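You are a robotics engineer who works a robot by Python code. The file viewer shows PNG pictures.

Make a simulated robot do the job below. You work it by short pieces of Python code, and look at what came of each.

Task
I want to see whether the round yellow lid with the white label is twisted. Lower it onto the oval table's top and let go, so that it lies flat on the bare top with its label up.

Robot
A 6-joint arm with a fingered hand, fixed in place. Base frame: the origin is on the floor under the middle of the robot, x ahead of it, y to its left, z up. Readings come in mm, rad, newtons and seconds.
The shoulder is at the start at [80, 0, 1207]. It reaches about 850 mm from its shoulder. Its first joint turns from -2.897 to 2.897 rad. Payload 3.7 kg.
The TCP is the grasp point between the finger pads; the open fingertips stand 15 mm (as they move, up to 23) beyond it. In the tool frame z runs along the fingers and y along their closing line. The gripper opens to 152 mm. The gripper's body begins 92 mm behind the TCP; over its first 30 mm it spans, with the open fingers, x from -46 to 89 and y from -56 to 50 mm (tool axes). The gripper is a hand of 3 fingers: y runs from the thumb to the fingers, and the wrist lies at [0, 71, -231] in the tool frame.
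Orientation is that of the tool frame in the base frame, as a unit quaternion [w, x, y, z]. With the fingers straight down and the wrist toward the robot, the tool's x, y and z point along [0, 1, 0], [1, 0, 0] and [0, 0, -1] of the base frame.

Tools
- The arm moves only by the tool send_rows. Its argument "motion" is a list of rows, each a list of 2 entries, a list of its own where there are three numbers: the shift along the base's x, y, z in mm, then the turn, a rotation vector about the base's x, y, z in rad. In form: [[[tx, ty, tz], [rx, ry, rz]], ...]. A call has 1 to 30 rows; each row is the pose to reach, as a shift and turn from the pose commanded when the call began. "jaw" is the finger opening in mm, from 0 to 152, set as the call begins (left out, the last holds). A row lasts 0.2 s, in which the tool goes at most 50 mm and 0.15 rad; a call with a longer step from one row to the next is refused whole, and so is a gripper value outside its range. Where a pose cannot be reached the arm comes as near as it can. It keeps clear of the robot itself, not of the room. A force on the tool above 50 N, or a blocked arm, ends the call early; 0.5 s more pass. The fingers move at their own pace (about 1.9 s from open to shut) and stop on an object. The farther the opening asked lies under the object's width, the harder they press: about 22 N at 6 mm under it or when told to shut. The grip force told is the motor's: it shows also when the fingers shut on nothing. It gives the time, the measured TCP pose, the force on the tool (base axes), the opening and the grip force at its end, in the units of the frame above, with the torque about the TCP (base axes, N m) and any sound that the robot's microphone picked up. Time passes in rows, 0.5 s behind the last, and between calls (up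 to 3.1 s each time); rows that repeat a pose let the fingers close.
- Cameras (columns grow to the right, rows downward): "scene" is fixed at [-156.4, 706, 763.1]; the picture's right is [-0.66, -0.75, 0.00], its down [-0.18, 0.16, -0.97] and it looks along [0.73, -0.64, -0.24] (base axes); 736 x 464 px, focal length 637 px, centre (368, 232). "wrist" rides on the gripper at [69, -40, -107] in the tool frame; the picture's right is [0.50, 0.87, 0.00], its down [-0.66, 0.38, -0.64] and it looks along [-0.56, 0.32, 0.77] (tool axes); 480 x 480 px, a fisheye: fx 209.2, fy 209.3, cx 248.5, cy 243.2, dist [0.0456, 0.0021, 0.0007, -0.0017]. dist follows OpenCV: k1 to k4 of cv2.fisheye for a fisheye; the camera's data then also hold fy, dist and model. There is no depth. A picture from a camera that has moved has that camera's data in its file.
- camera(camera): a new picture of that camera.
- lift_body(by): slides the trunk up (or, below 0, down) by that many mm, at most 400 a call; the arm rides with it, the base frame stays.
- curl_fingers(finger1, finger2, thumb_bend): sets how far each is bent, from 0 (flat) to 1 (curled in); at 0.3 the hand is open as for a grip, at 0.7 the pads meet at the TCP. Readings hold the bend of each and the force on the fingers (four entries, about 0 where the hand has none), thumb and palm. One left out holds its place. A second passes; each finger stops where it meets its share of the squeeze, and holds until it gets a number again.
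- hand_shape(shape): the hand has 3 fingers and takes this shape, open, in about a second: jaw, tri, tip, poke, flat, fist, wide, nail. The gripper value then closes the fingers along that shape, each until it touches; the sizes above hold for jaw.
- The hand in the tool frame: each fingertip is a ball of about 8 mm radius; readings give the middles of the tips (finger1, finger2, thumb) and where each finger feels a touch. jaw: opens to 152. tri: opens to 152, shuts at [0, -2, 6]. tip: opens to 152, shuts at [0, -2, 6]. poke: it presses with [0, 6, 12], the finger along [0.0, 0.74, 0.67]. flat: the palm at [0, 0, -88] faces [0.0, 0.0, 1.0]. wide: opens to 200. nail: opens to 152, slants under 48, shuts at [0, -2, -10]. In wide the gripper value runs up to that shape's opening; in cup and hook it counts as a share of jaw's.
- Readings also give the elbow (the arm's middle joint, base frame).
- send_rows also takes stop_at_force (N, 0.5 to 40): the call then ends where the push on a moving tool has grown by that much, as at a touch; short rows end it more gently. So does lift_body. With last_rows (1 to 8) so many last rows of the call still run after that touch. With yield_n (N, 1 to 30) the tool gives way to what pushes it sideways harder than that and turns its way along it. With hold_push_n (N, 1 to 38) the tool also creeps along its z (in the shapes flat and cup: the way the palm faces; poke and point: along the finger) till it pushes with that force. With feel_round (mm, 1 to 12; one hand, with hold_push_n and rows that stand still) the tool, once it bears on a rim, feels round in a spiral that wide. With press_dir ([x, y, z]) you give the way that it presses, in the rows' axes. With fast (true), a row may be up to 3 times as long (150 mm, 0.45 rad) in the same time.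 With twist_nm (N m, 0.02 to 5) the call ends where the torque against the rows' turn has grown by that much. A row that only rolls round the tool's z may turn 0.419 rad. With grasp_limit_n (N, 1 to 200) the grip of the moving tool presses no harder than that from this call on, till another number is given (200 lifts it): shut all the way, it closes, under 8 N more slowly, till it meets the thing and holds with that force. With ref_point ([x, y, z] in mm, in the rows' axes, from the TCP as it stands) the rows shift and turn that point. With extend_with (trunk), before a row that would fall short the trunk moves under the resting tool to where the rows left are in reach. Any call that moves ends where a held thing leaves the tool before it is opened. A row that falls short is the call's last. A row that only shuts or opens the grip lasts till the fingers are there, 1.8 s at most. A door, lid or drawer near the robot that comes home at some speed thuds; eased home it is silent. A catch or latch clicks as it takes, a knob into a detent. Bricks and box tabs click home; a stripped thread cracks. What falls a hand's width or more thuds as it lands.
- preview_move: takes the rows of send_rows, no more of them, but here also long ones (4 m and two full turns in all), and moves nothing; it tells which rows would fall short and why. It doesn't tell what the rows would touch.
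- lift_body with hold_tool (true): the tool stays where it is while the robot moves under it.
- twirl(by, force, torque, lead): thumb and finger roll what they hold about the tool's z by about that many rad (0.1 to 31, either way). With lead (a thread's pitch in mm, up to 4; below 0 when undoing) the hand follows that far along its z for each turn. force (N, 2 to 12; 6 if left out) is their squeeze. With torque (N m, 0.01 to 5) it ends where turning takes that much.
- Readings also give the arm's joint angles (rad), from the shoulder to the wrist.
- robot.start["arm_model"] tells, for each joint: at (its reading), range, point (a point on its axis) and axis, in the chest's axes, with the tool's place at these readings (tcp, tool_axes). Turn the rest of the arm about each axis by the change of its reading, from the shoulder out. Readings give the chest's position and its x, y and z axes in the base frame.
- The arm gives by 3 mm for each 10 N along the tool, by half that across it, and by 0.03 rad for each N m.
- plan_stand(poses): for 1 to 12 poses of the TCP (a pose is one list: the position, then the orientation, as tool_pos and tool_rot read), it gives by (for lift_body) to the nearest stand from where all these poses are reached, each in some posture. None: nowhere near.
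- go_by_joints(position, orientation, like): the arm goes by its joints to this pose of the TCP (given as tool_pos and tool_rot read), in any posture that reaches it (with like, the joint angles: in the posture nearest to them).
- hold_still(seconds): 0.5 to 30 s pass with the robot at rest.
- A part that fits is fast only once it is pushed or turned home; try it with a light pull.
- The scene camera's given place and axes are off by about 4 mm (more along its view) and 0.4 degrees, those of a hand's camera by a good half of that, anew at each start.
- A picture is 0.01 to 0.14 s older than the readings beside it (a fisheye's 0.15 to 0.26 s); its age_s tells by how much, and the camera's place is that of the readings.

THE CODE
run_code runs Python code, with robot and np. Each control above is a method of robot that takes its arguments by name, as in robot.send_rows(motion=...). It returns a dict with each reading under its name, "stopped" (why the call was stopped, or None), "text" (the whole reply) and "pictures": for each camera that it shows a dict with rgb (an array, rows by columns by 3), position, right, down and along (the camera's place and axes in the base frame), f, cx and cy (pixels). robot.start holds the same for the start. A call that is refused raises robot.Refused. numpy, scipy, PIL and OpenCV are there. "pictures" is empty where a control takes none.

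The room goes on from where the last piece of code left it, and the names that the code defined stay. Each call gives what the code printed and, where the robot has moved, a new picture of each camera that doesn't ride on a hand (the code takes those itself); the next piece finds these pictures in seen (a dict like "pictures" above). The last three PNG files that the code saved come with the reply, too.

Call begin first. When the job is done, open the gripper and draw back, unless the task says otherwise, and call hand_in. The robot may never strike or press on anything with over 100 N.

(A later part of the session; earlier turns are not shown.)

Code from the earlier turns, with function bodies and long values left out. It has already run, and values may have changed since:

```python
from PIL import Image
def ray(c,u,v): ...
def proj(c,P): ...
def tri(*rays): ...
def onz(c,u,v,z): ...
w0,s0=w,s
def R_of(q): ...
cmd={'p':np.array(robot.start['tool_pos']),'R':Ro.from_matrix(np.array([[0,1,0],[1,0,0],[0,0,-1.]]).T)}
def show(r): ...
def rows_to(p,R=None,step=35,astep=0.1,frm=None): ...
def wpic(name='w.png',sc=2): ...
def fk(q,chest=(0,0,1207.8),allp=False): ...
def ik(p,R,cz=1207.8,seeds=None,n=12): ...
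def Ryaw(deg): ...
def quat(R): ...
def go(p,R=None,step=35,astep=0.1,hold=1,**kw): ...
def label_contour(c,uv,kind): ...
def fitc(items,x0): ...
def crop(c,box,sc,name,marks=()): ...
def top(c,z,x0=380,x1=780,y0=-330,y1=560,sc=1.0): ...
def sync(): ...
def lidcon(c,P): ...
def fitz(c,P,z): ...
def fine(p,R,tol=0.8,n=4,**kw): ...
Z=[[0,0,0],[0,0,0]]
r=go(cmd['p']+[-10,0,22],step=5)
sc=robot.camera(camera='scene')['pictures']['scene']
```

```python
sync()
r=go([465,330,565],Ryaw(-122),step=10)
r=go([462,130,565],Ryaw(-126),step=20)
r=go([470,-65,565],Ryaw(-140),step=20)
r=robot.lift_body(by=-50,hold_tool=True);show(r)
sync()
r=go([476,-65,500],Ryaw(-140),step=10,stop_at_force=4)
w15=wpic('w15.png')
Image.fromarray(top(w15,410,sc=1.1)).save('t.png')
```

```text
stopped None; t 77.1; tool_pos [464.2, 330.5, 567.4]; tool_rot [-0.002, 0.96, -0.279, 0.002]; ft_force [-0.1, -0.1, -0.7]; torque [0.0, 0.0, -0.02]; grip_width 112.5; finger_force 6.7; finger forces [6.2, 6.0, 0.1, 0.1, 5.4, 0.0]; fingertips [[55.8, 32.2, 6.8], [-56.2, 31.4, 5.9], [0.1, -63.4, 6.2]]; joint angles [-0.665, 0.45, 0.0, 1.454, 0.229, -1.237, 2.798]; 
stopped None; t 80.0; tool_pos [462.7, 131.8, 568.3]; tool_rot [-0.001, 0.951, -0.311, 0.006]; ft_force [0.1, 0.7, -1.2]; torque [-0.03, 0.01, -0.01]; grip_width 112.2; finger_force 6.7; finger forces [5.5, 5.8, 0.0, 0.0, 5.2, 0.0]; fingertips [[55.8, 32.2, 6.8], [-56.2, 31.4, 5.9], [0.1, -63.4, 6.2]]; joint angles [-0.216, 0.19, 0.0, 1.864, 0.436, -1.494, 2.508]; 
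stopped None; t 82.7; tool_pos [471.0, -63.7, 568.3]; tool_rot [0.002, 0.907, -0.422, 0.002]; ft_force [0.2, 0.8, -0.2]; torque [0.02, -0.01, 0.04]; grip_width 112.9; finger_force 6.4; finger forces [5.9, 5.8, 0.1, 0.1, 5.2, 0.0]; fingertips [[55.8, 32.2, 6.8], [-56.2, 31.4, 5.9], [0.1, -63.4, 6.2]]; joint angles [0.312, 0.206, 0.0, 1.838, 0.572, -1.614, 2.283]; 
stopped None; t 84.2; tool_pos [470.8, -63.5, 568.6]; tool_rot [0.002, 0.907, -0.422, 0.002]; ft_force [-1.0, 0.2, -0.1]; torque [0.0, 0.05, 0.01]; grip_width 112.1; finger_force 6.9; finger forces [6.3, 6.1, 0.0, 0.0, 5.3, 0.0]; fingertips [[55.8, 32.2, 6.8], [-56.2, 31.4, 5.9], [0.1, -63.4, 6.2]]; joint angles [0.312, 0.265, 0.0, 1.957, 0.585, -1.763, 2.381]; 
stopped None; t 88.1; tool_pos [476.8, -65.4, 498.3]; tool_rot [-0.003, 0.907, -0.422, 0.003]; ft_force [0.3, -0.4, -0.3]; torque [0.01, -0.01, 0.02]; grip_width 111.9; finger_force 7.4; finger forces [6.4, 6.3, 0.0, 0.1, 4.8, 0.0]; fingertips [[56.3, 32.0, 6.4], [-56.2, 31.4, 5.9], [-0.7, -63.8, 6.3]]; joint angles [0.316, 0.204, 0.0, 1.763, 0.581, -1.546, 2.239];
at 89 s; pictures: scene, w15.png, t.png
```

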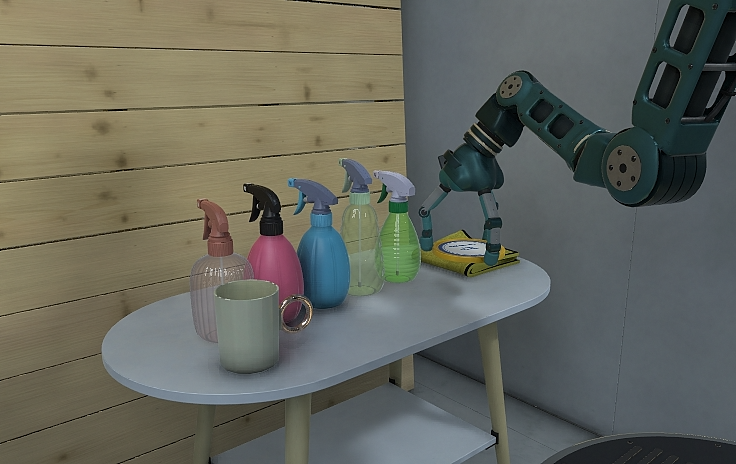

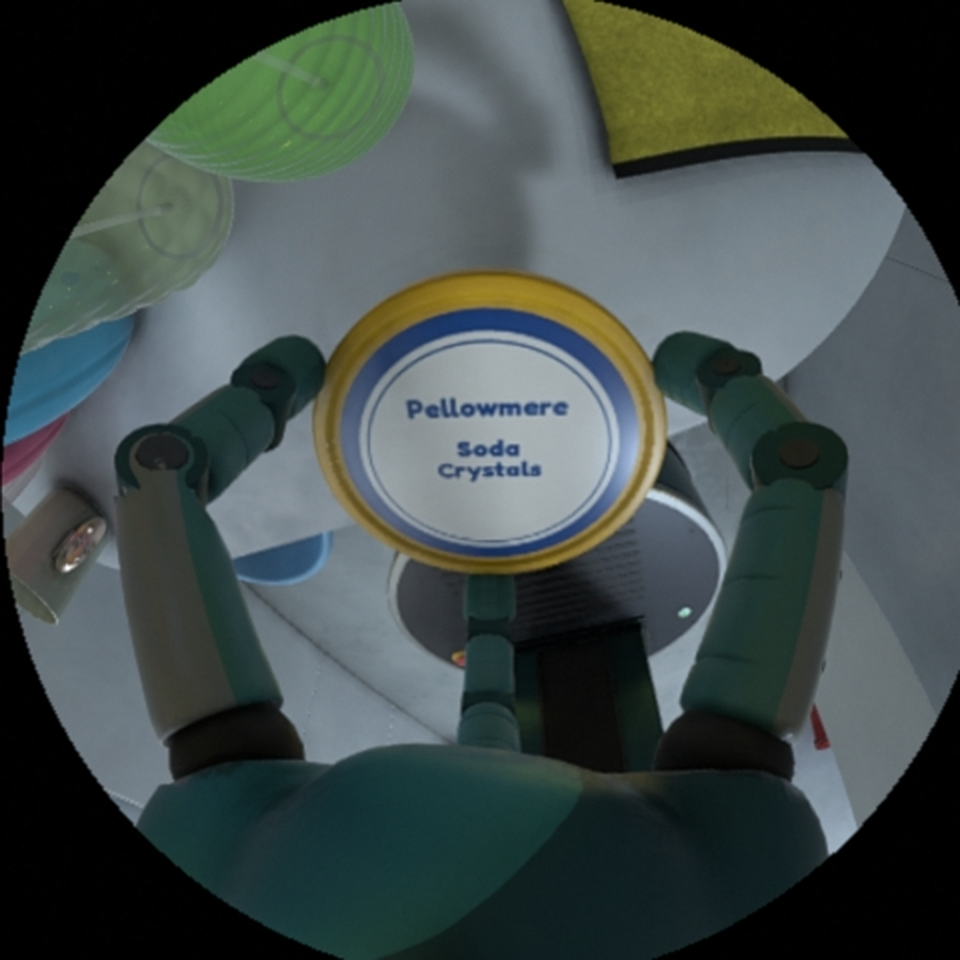

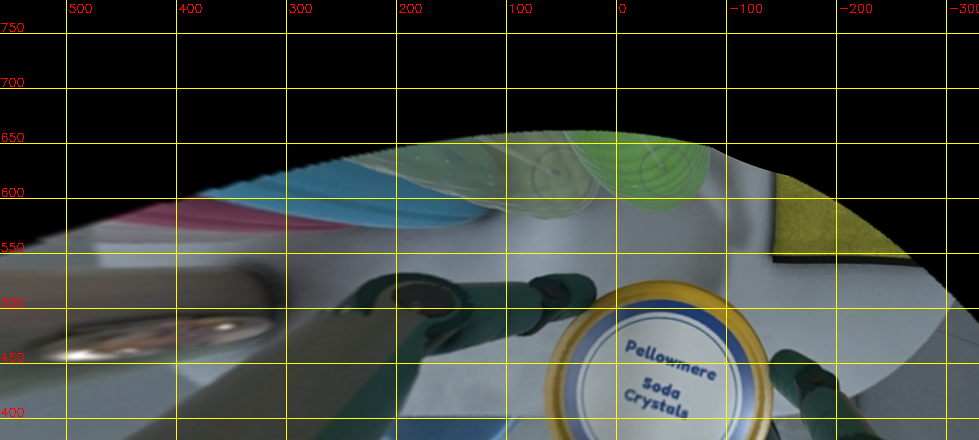

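```python
sync()
r=go([479,-65,442],Ryaw(-140),step=5,stop_at_force=3)
r=fine([479,-65,440],Ryaw(-140),tol=1.5,stop_at_force=3)
r=robot.send_rows(motion=[[[0,0,-0.8*i],[0,0,0]] for i in range(1,31)],stop_at_force=2);print(r['text'])
r=robot.hold_still(seconds=0.6);print(r['text'])
w16=wpic('w16.png')
sc=robot.camera(camera='scene')['pictures']['scene'];crop(sc,(400,220,560,340),7,'s.png')
```

```text
stopped None; t 92.2; tool_pos [478.4, -65.0, 442.4]; tool_rot [0.001, 0.905, -0.425, -0.001]; ft_force [1.0, 1.0, -0.6]; torque [-0.01, 0.02, 0.02]; grip_width 112.1; finger_force 7.1; finger forces [6.3, 6.2, 0.0, 0.0, 5.0, 0.1]; fingertips [[56.3, 32.0, 6.4], [-56.2, 31.4, 5.9], [0.0, -64.1, 7.7]]; joint angles [0.311, 0.187, 0.0, 1.569, 0.583, -1.374, 2.135]; 
stopped None; t 94.9; tool_pos [478.2, -66.1, 440.5]; tool_rot [0.001, 0.905, -0.425, -0.001]; ft_force [-0.2, -0.1, 0.4]; torque [0.0, 0.02, 0.02]; grip_width 112.3; finger_force 6.4; finger forces [6.1, 6.0, 0.0, 0.0, 4.5, 0.1]; fingertips [[56.3, 32.0, 6.4], [-56.2, 31.4, 5.9], [0.0, -64.1, 7.7]]; joint angles [0.312, 0.19, 0.0, 1.56, 0.585, -1.37, 2.129]; 
t: 99.9
tool_pos: [479.7, -65.7, 424.1]
tool_rot: [0.002, 0.905, -0.425, -0.001]
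ft_force: [-0.7, 0.1, 0.3]
torque: [-0.03, 0.01, -0.01]
grip_width: 112.3
finger_force: 7.1
shape: jaw
bend: [0.4, 0.4, 0.41]
finger forces: [6.6, 6.0, 0.1, 0.0, 4.4, 0.1]
fingertips: [[56.3, 32.0, 6.4], [-56.2, 31.4, 5.9], [0.1, -63.4, 6.3]]
touch: [[50.6, 30.2, 7.7], [-50.7, 30.4, 7.4], [0.8, -57.2, 6.1]]
joint angles: [0.311, 0.19, 0.0, 1.497, 0.59, -1.318, 2.096]
elbow: [173.4, -31.4, 659.7]
joints allow a turn about the tool's z of: [0.698, -1.396]
trunk travel left (down, up): [-348.0, 492.0]
chest position: [-0.7, 1.1, 987.4]
chest axes: [[1.0, 0.0, 0.0001], [0.0, 1.0, 0.0], [-0.0001, 0.0, 1.0]]
stopped in row 22: the force on the tool changed by as much as was asked; the commanded pose now lies on the row's line, as far along as the tool got
t: 100.5
tool_pos: [479.6, -65.7, 424.2]
tool_rot: [0.002, 0.905, -0.425, -0.001]
ft_force: [0.6, -0.4, 1.9]
mean force: [0.35, -0.01, 0.8]
torque: [-0.03, -0.04, 0.03]
grip_width: 112.8
finger_force: 6.7
shape: jaw
bend: [0.4, 0.4, 0.41]
finger forces: [6.5, 6.1, 0.0, 0.0, 4.4, 0.0]
fingertips: [[56.3, 32.0, 6.4], [-56.2, 31.4, 5.9], [0.0, -64.6, 6.6]]
touch: [[50.6, 30.0, 7.1], [-51.2, 30.2, 7.0], [0.0, -59.2, 6.1]]
joint angles: [0.311, 0.19, 0.0, 1.497, 0.59, -1.318, 2.096]
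elbow: [173.4, -31.4, 659.7]
trunk travel left (down, up): [-348.0, 492.0]
chest position: [-0.7, 1.1, 987.5]
chest axes: [[1.0, 0.0, 0.0001], [0.0, 1.0, 0.0], [-0.0001, 0.0, 1.0]]
at 101 s; pictures: scene, w16.png, s.png
```

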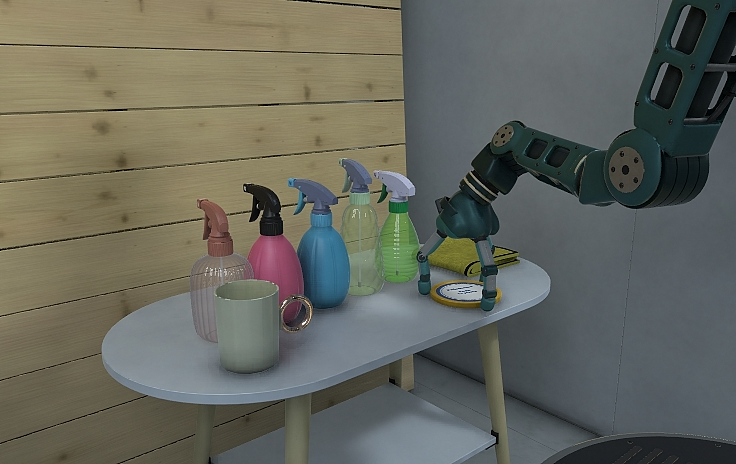

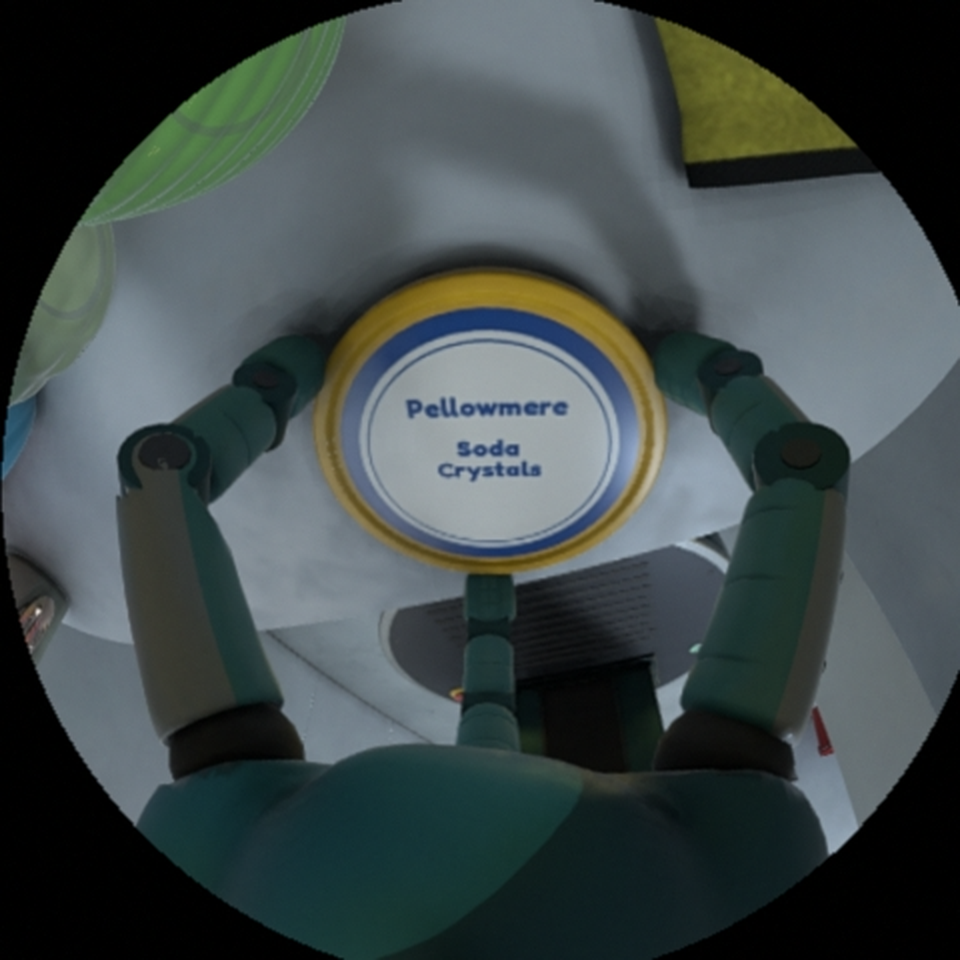

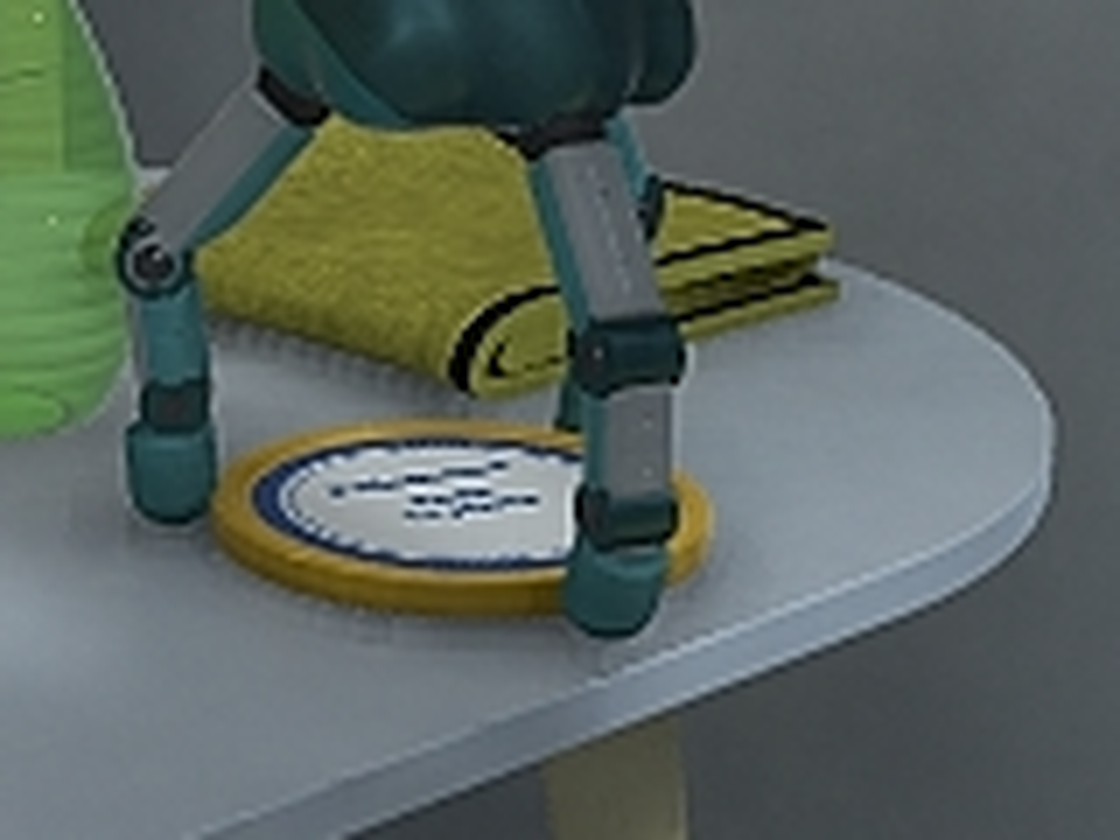

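```python
d=[[0,0,-0.8],[0,0,0]]
r=robot.send_rows(motion=[d]*5);show(r);print(r.get('mean force'),r.get('touch'))
if r['mean force'][2]>1.5:
    r=robot.send_rows(motion=[Z]*5,jaw=116);print(r['text'])
    r=robot.send_rows(motion=[Z]*2+[[[0,0,0.5],[0,0,0]]]*3,jaw=122);show(r)
    r=robot.send_rows(motion=[[[0,0,1],[0,0,0]]]*5,jaw=134);print(r['text'])
w17=wpic('w17.png')
sc=robot.camera(camera='scene')['pictures']['scene'];crop(sc,(400,220,560,340),7,'s.png')
```

```text
stopped None; t 102.5; tool_pos [478.9, -66.0, 424.5]; tool_rot [0.003, 0.905, -0.424, -0.002]; ft_force [0.7, 0.4, 2.2]; torque [-0.08, 0.04, 0.03]; grip_width 112.2; finger_force 6.7; finger forces [7.0, 7.5, 0.0, 0.0, 4.5, 0.1]; fingertips [[56.3, 32.0, 6.4], [-56.2, 31.4, 5.9], [0.0, -63.7, 5.9]]; joint angles [0.309, 0.19, 0.0, 1.499, 0.59, -1.318, 2.098]; 
[0.84, -0.63, 2.24] [[52.4, 29.5, 8.8], [-52.7, 31.6, 7.6], [0.5, -58.6, 6.0]]
t: 103.6
tool_pos: [478.7, -65.9, 424.1]
tool_rot: [0.002, 0.905, -0.425, -0.001]
ft_force: [0.5, 0.7, 2.2]
mean force: [0.22, 0.33, 2.08]
torque: [-0.03, 0.04, 0.05]
grip_width: 114.3
finger_force: 0.0
shape: jaw
bend: [0.39, 0.39, 0.4]
finger forces: [1.4, 1.1, 0.0, 0.0, 0.3, 0.0]
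fingertips: [[58.2, 32.2, 6.2], [-58.0, 33.0, 6.2], [-0.7, -64.6, 6.4]]
touch: [[58.8, 33.0, 12.5], [-58.4, 32.4, 11.8], [0.8, -61.4, 9.5]]
joint angles: [0.309, 0.188, 0.0, 1.499, 0.59, -1.318, 2.098]
elbow: [173.4, -31.4, 659.7]
joints allow a turn about the tool's z of: [0.698, -1.396]
trunk travel left (down, up): [-348.0, 492.0]
chest position: [-0.7, 1.1, 987.4]
chest axes: [[1.0, 0.0, 0.0002], [0.0, 1.0, 0.0], [-0.0002, 0.0, 1.0]]
stopped None; t 105.3; tool_pos [478.7, -66.0, 424.8]; tool_rot [0.002, 0.905, -0.425, -0.001]; ft_force [0.5, 0.4, 0.5]; torque [-0.02, 0.03, 0.01]; grip_width 119.2; finger_force 0.2; finger forces [0.6, 0.4, 0.0, 0.1, 0.1, 0.1]; fingertips [[59.3, 34.2, 7.2], [-58.7, 34.6, 6.9], [0.3, -66.2, 6.1]]; joint angles [0.309, 0.188, 0.0, 1.503, 0.59, -1.319, 2.098]; 
t: 106.5
tool_pos: [480.0, -66.1, 425.4]
tool_rot: [0.001, 0.905, -0.425, -0.001]
ft_force: [0.0, 0.1, -1.2]
mean force: [-0.12, 0.03, -0.08]
torque: [-0.03, -0.01, 0.01]
grip_width: 132.9
finger_force: 0.0
shape: jaw
bend: [0.35, 0.35, 0.35]
finger forces: [0.1, 0.0, 0.0, 0.0, 0.0, 0.0]
fingertips: [[65.5, 37.6, 6.3], [-65.0, 37.2, 5.7], [0.1, -75.9, 5.9]]
joint angles: [0.311, 0.19, 0.0, 1.503, 0.592, -1.323, 2.098]
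elbow: [173.4, -31.4, 659.7]
joints allow a turn about the tool's z of: [0.698, -1.396]
trunk travel left (down, up): [-348.0, 492.0]
chest position: [-0.6, 1.1, 987.4]
chest axes: [[1.0, 0.0, 0.0], [0.0, 1.0, 0.0], [0.0, 0.0, 1.0]]
at 107 s; pictures: scene, w17.png, s.png
```

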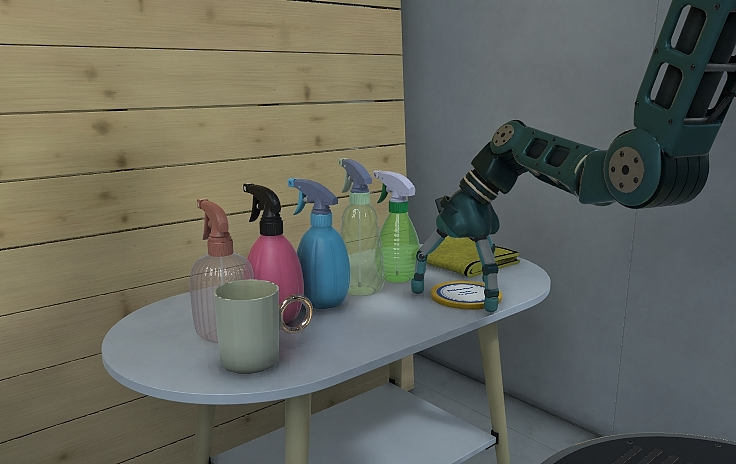

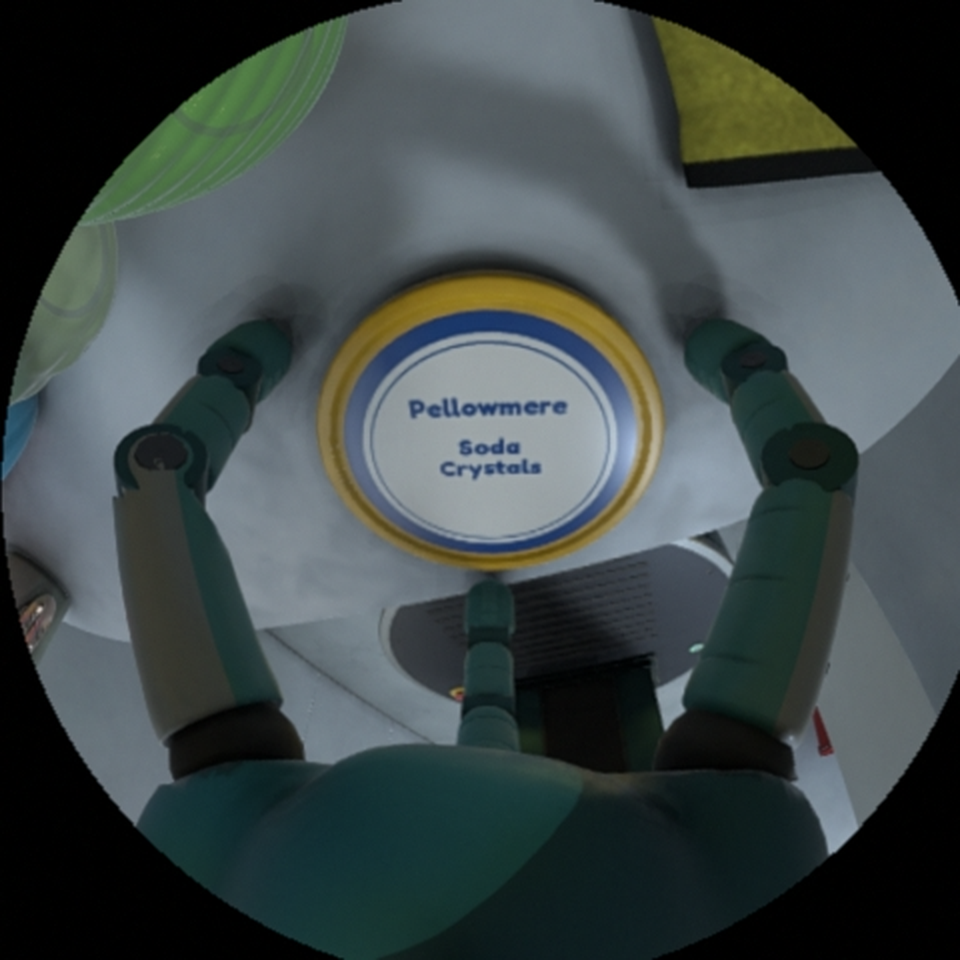

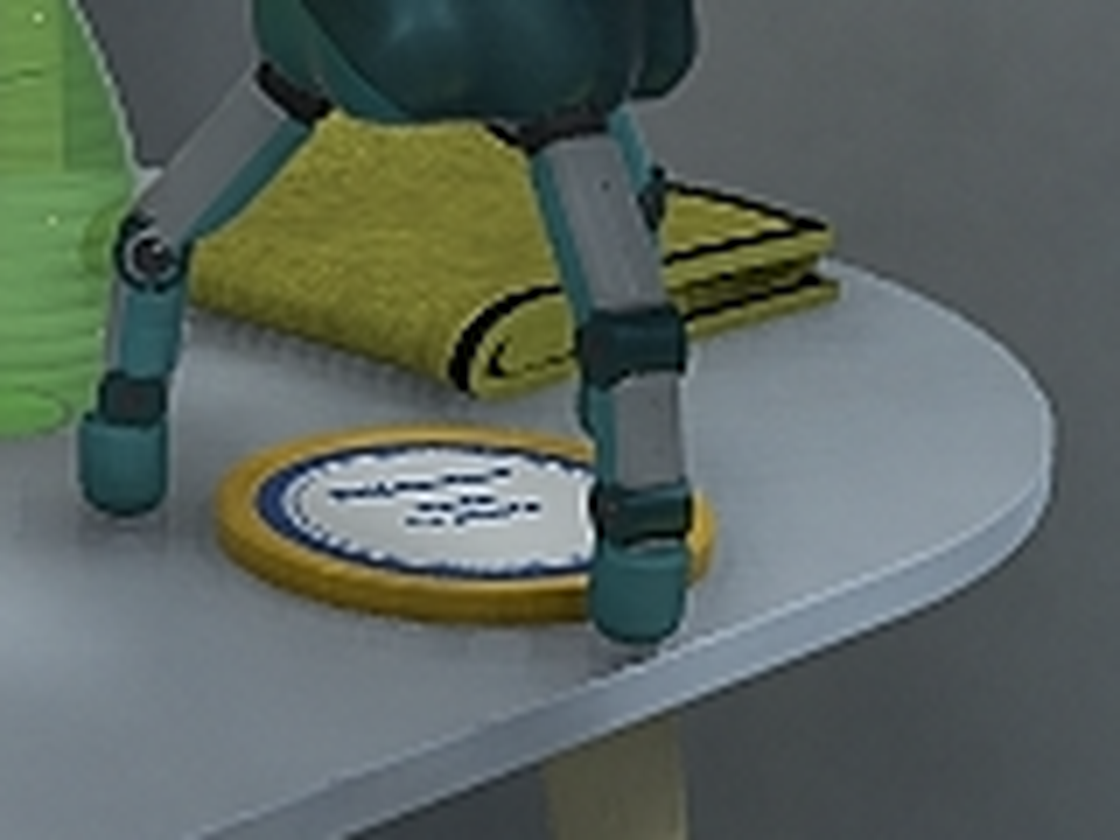

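```python
sync()
r=go(cmd['p']+[0,0,35],step=7)
r=go([465,-66,540],step=15)
w18=wpic('w18.png')
r=robot.lift_body(by=130);show(r)
r=robot.send_rows(motion=[Z]*3,jaw=152)
sync()
r=go(cmd['p']+[-50,0,0],step=15)
robot.hold_still(seconds=2)
sc=robot.camera(camera='scene')['pictures']['scene'];crop(sc,(400,220,560,340),7,'s.png')
print(fitz(w18,lidcon(w18,[479,-66,418])[1],418))
Image.fromarray(np.vstack([s0['rgb'][140:420,80:580],sc['rgb'][140:420,80:580]])).resize((1000,1120),Image.LANCZOS).save('cmp.png')
```

```text
stopped None; t 108.9; tool_pos [479.2, -65.4, 462.4]; tool_rot [0.001, 0.905, -0.425, -0.001]; ft_force [-0.3, 0.6, 0.7]; torque [0.0, 0.02, 0.02]; grip_width 132.9; finger_force 0.0; finger forces [0.1, 0.0, 0.1, 0.0, 0.0, 0.0]; fingertips [[65.5, 37.6, 6.3], [-65.0, 37.2, 5.7], [0.1, -75.9, 5.9]]; joint angles [0.309, 0.194, 0.0, 1.641, 0.576, -1.438, 2.178]; 
stopped None; t 110.7; tool_pos [460.2, -64.5, 540.3]; tool_rot [0.001, 0.905, -0.425, -0.001]; ft_force [-0.4, -0.1, 0.3]; torque [0.0, 0.0, 0.02]; grip_width 132.9; finger_force 0.1; finger forces [0.0, 0.0, 0.1, 0.0, 0.1, 0.0]; fingertips [[65.5, 37.6, 6.3], [-65.0, 37.2, 5.7], [0.1, -75.9, 5.9]]; joint angles [0.325, 0.209, 0.0, 1.929, 0.583, -1.703, 2.334]; 
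stopped None; t 113.4; tool_pos [460.5, -64.7, 670.2]; tool_rot [0.002, 0.905, -0.425, -0.002]; ft_force [-0.7, -0.1, 0.3]; torque [-0.02, 0.02, 0.0]; grip_width 132.9; finger_force 0.1; finger forces [0.0, 0.0, 0.0, 0.0, 0.1, 0.0]; fingertips [[65.5, 37.6, 6.3], [-65.0, 37.2, 5.7], [0.1, -75.9, 5.9]]; joint angles [0.325, 0.211, 0.0, 1.929, 0.581, -1.703, 2.335]; 
stopped None; t 116.2; tool_pos [412.8, -65.7, 672.8]; tool_rot [0.001, 0.905, -0.425, -0.001]; ft_force [-0.3, -0.1, 0.3]; torque [0.01, 0.0, 0.0]; grip_width 151.1; finger_force 0.1; finger forces [0.0, 0.0, 0.1, 0.1, 0.0, 0.1]; fingertips [[73.0, 41.4, 5.8], [-73.9, 42.4, 5.3], [-0.1, -84.4, 6.4]]; joint angles [0.379, 0.089, 0.0, 2.098, 0.611, -1.766, 2.323]; 
(array([480.26, -60.74,  49.8 ]), np.float64(0.1491542672254527))
at 118 s; pictures: scene, w18.png, s.png, cmp.png
```

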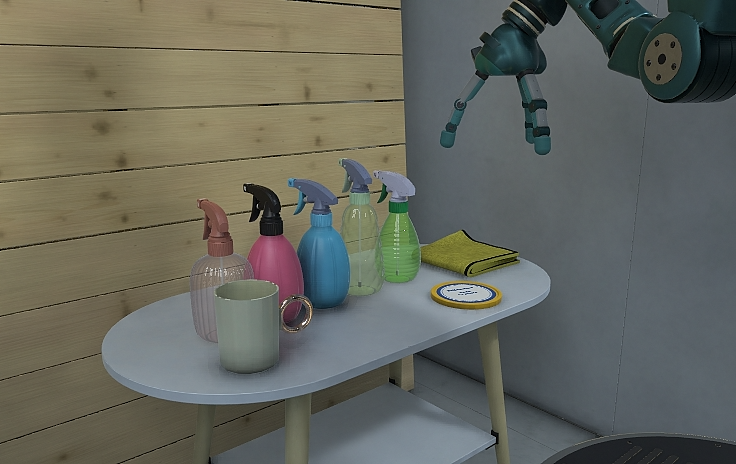

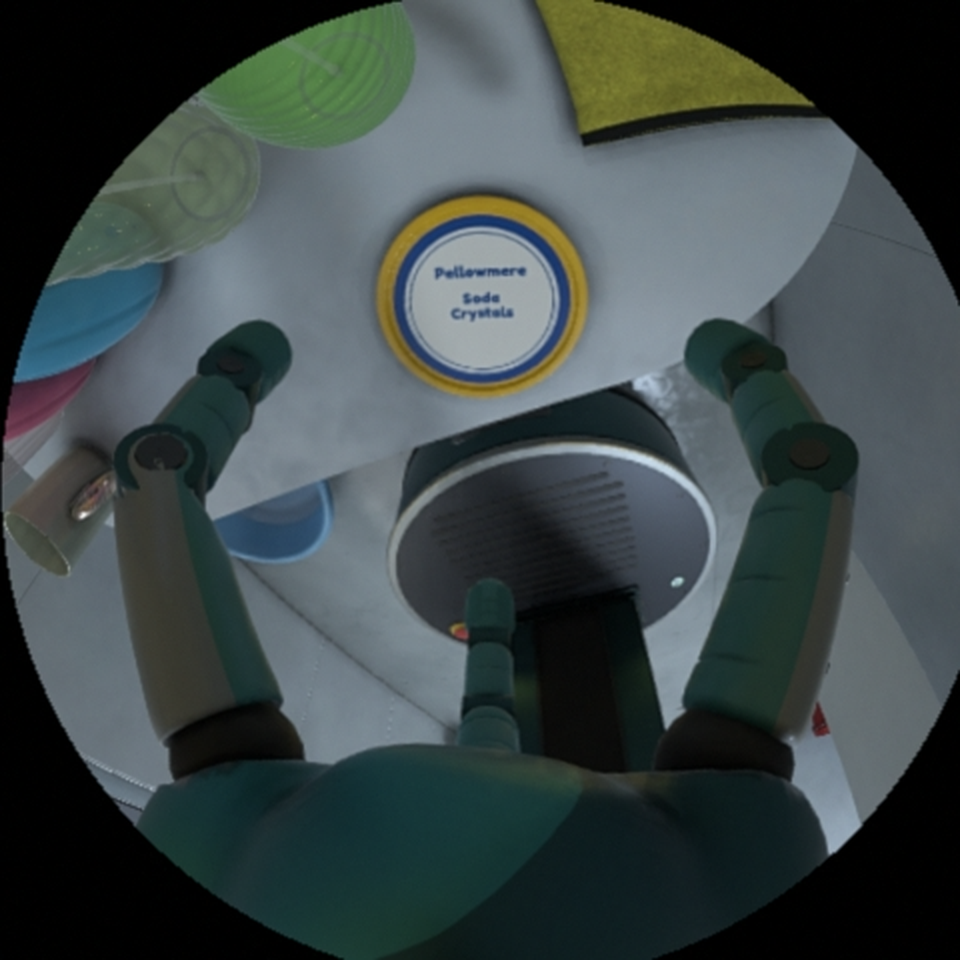

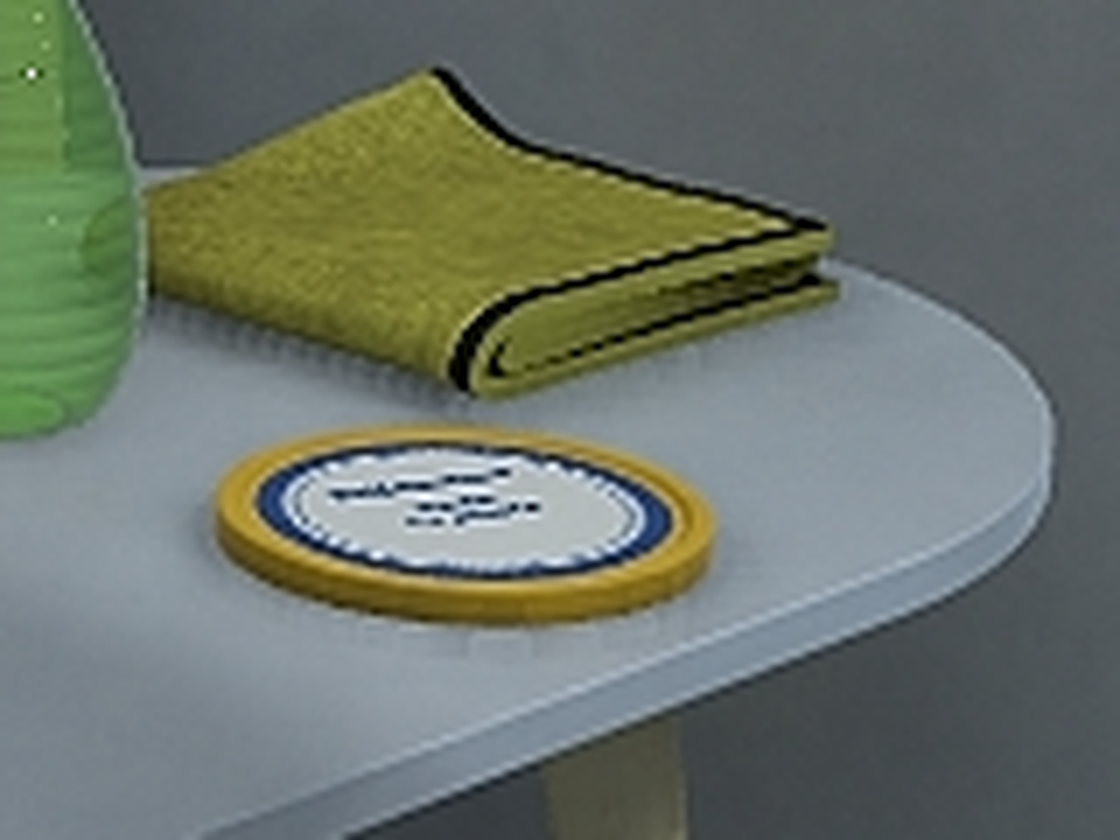

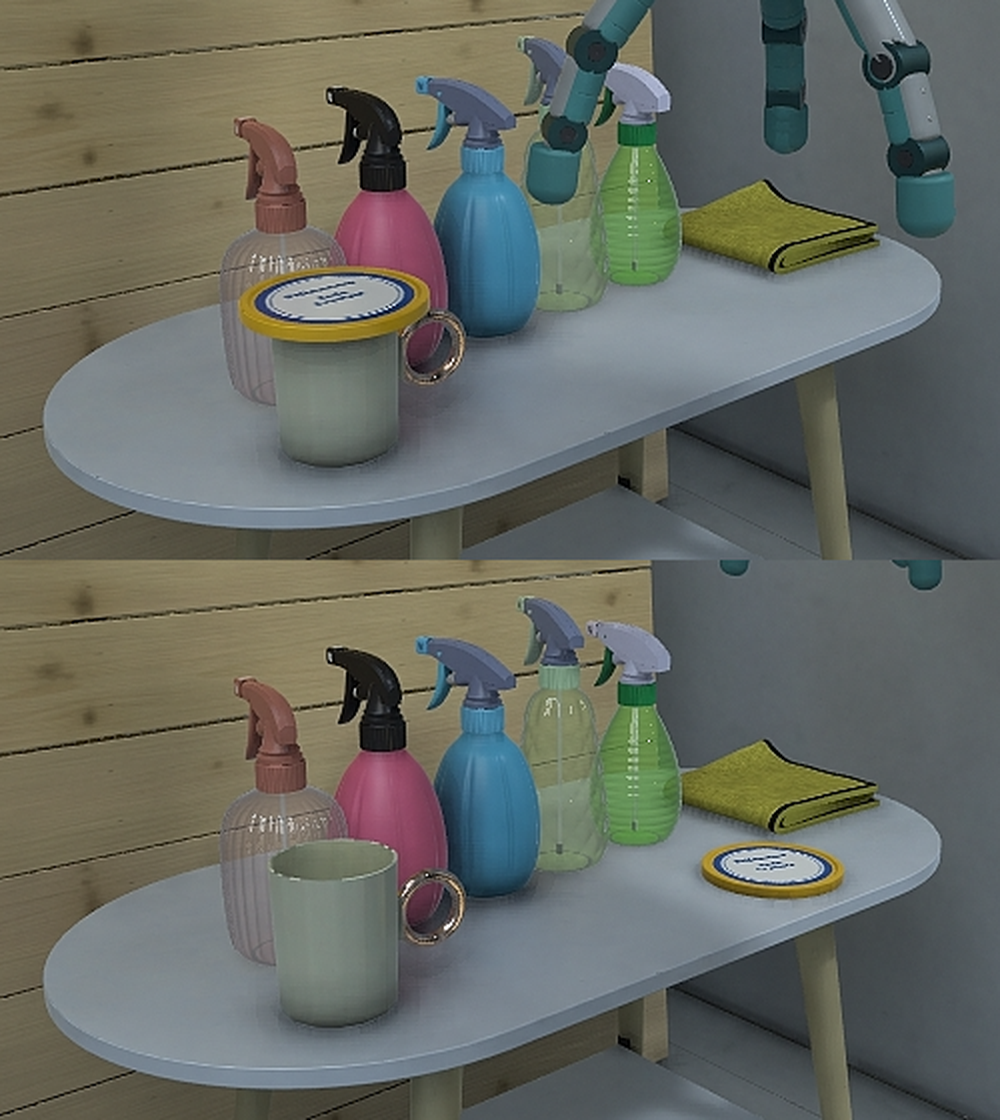

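Request:
hand_in()

```text
Handed in.
```

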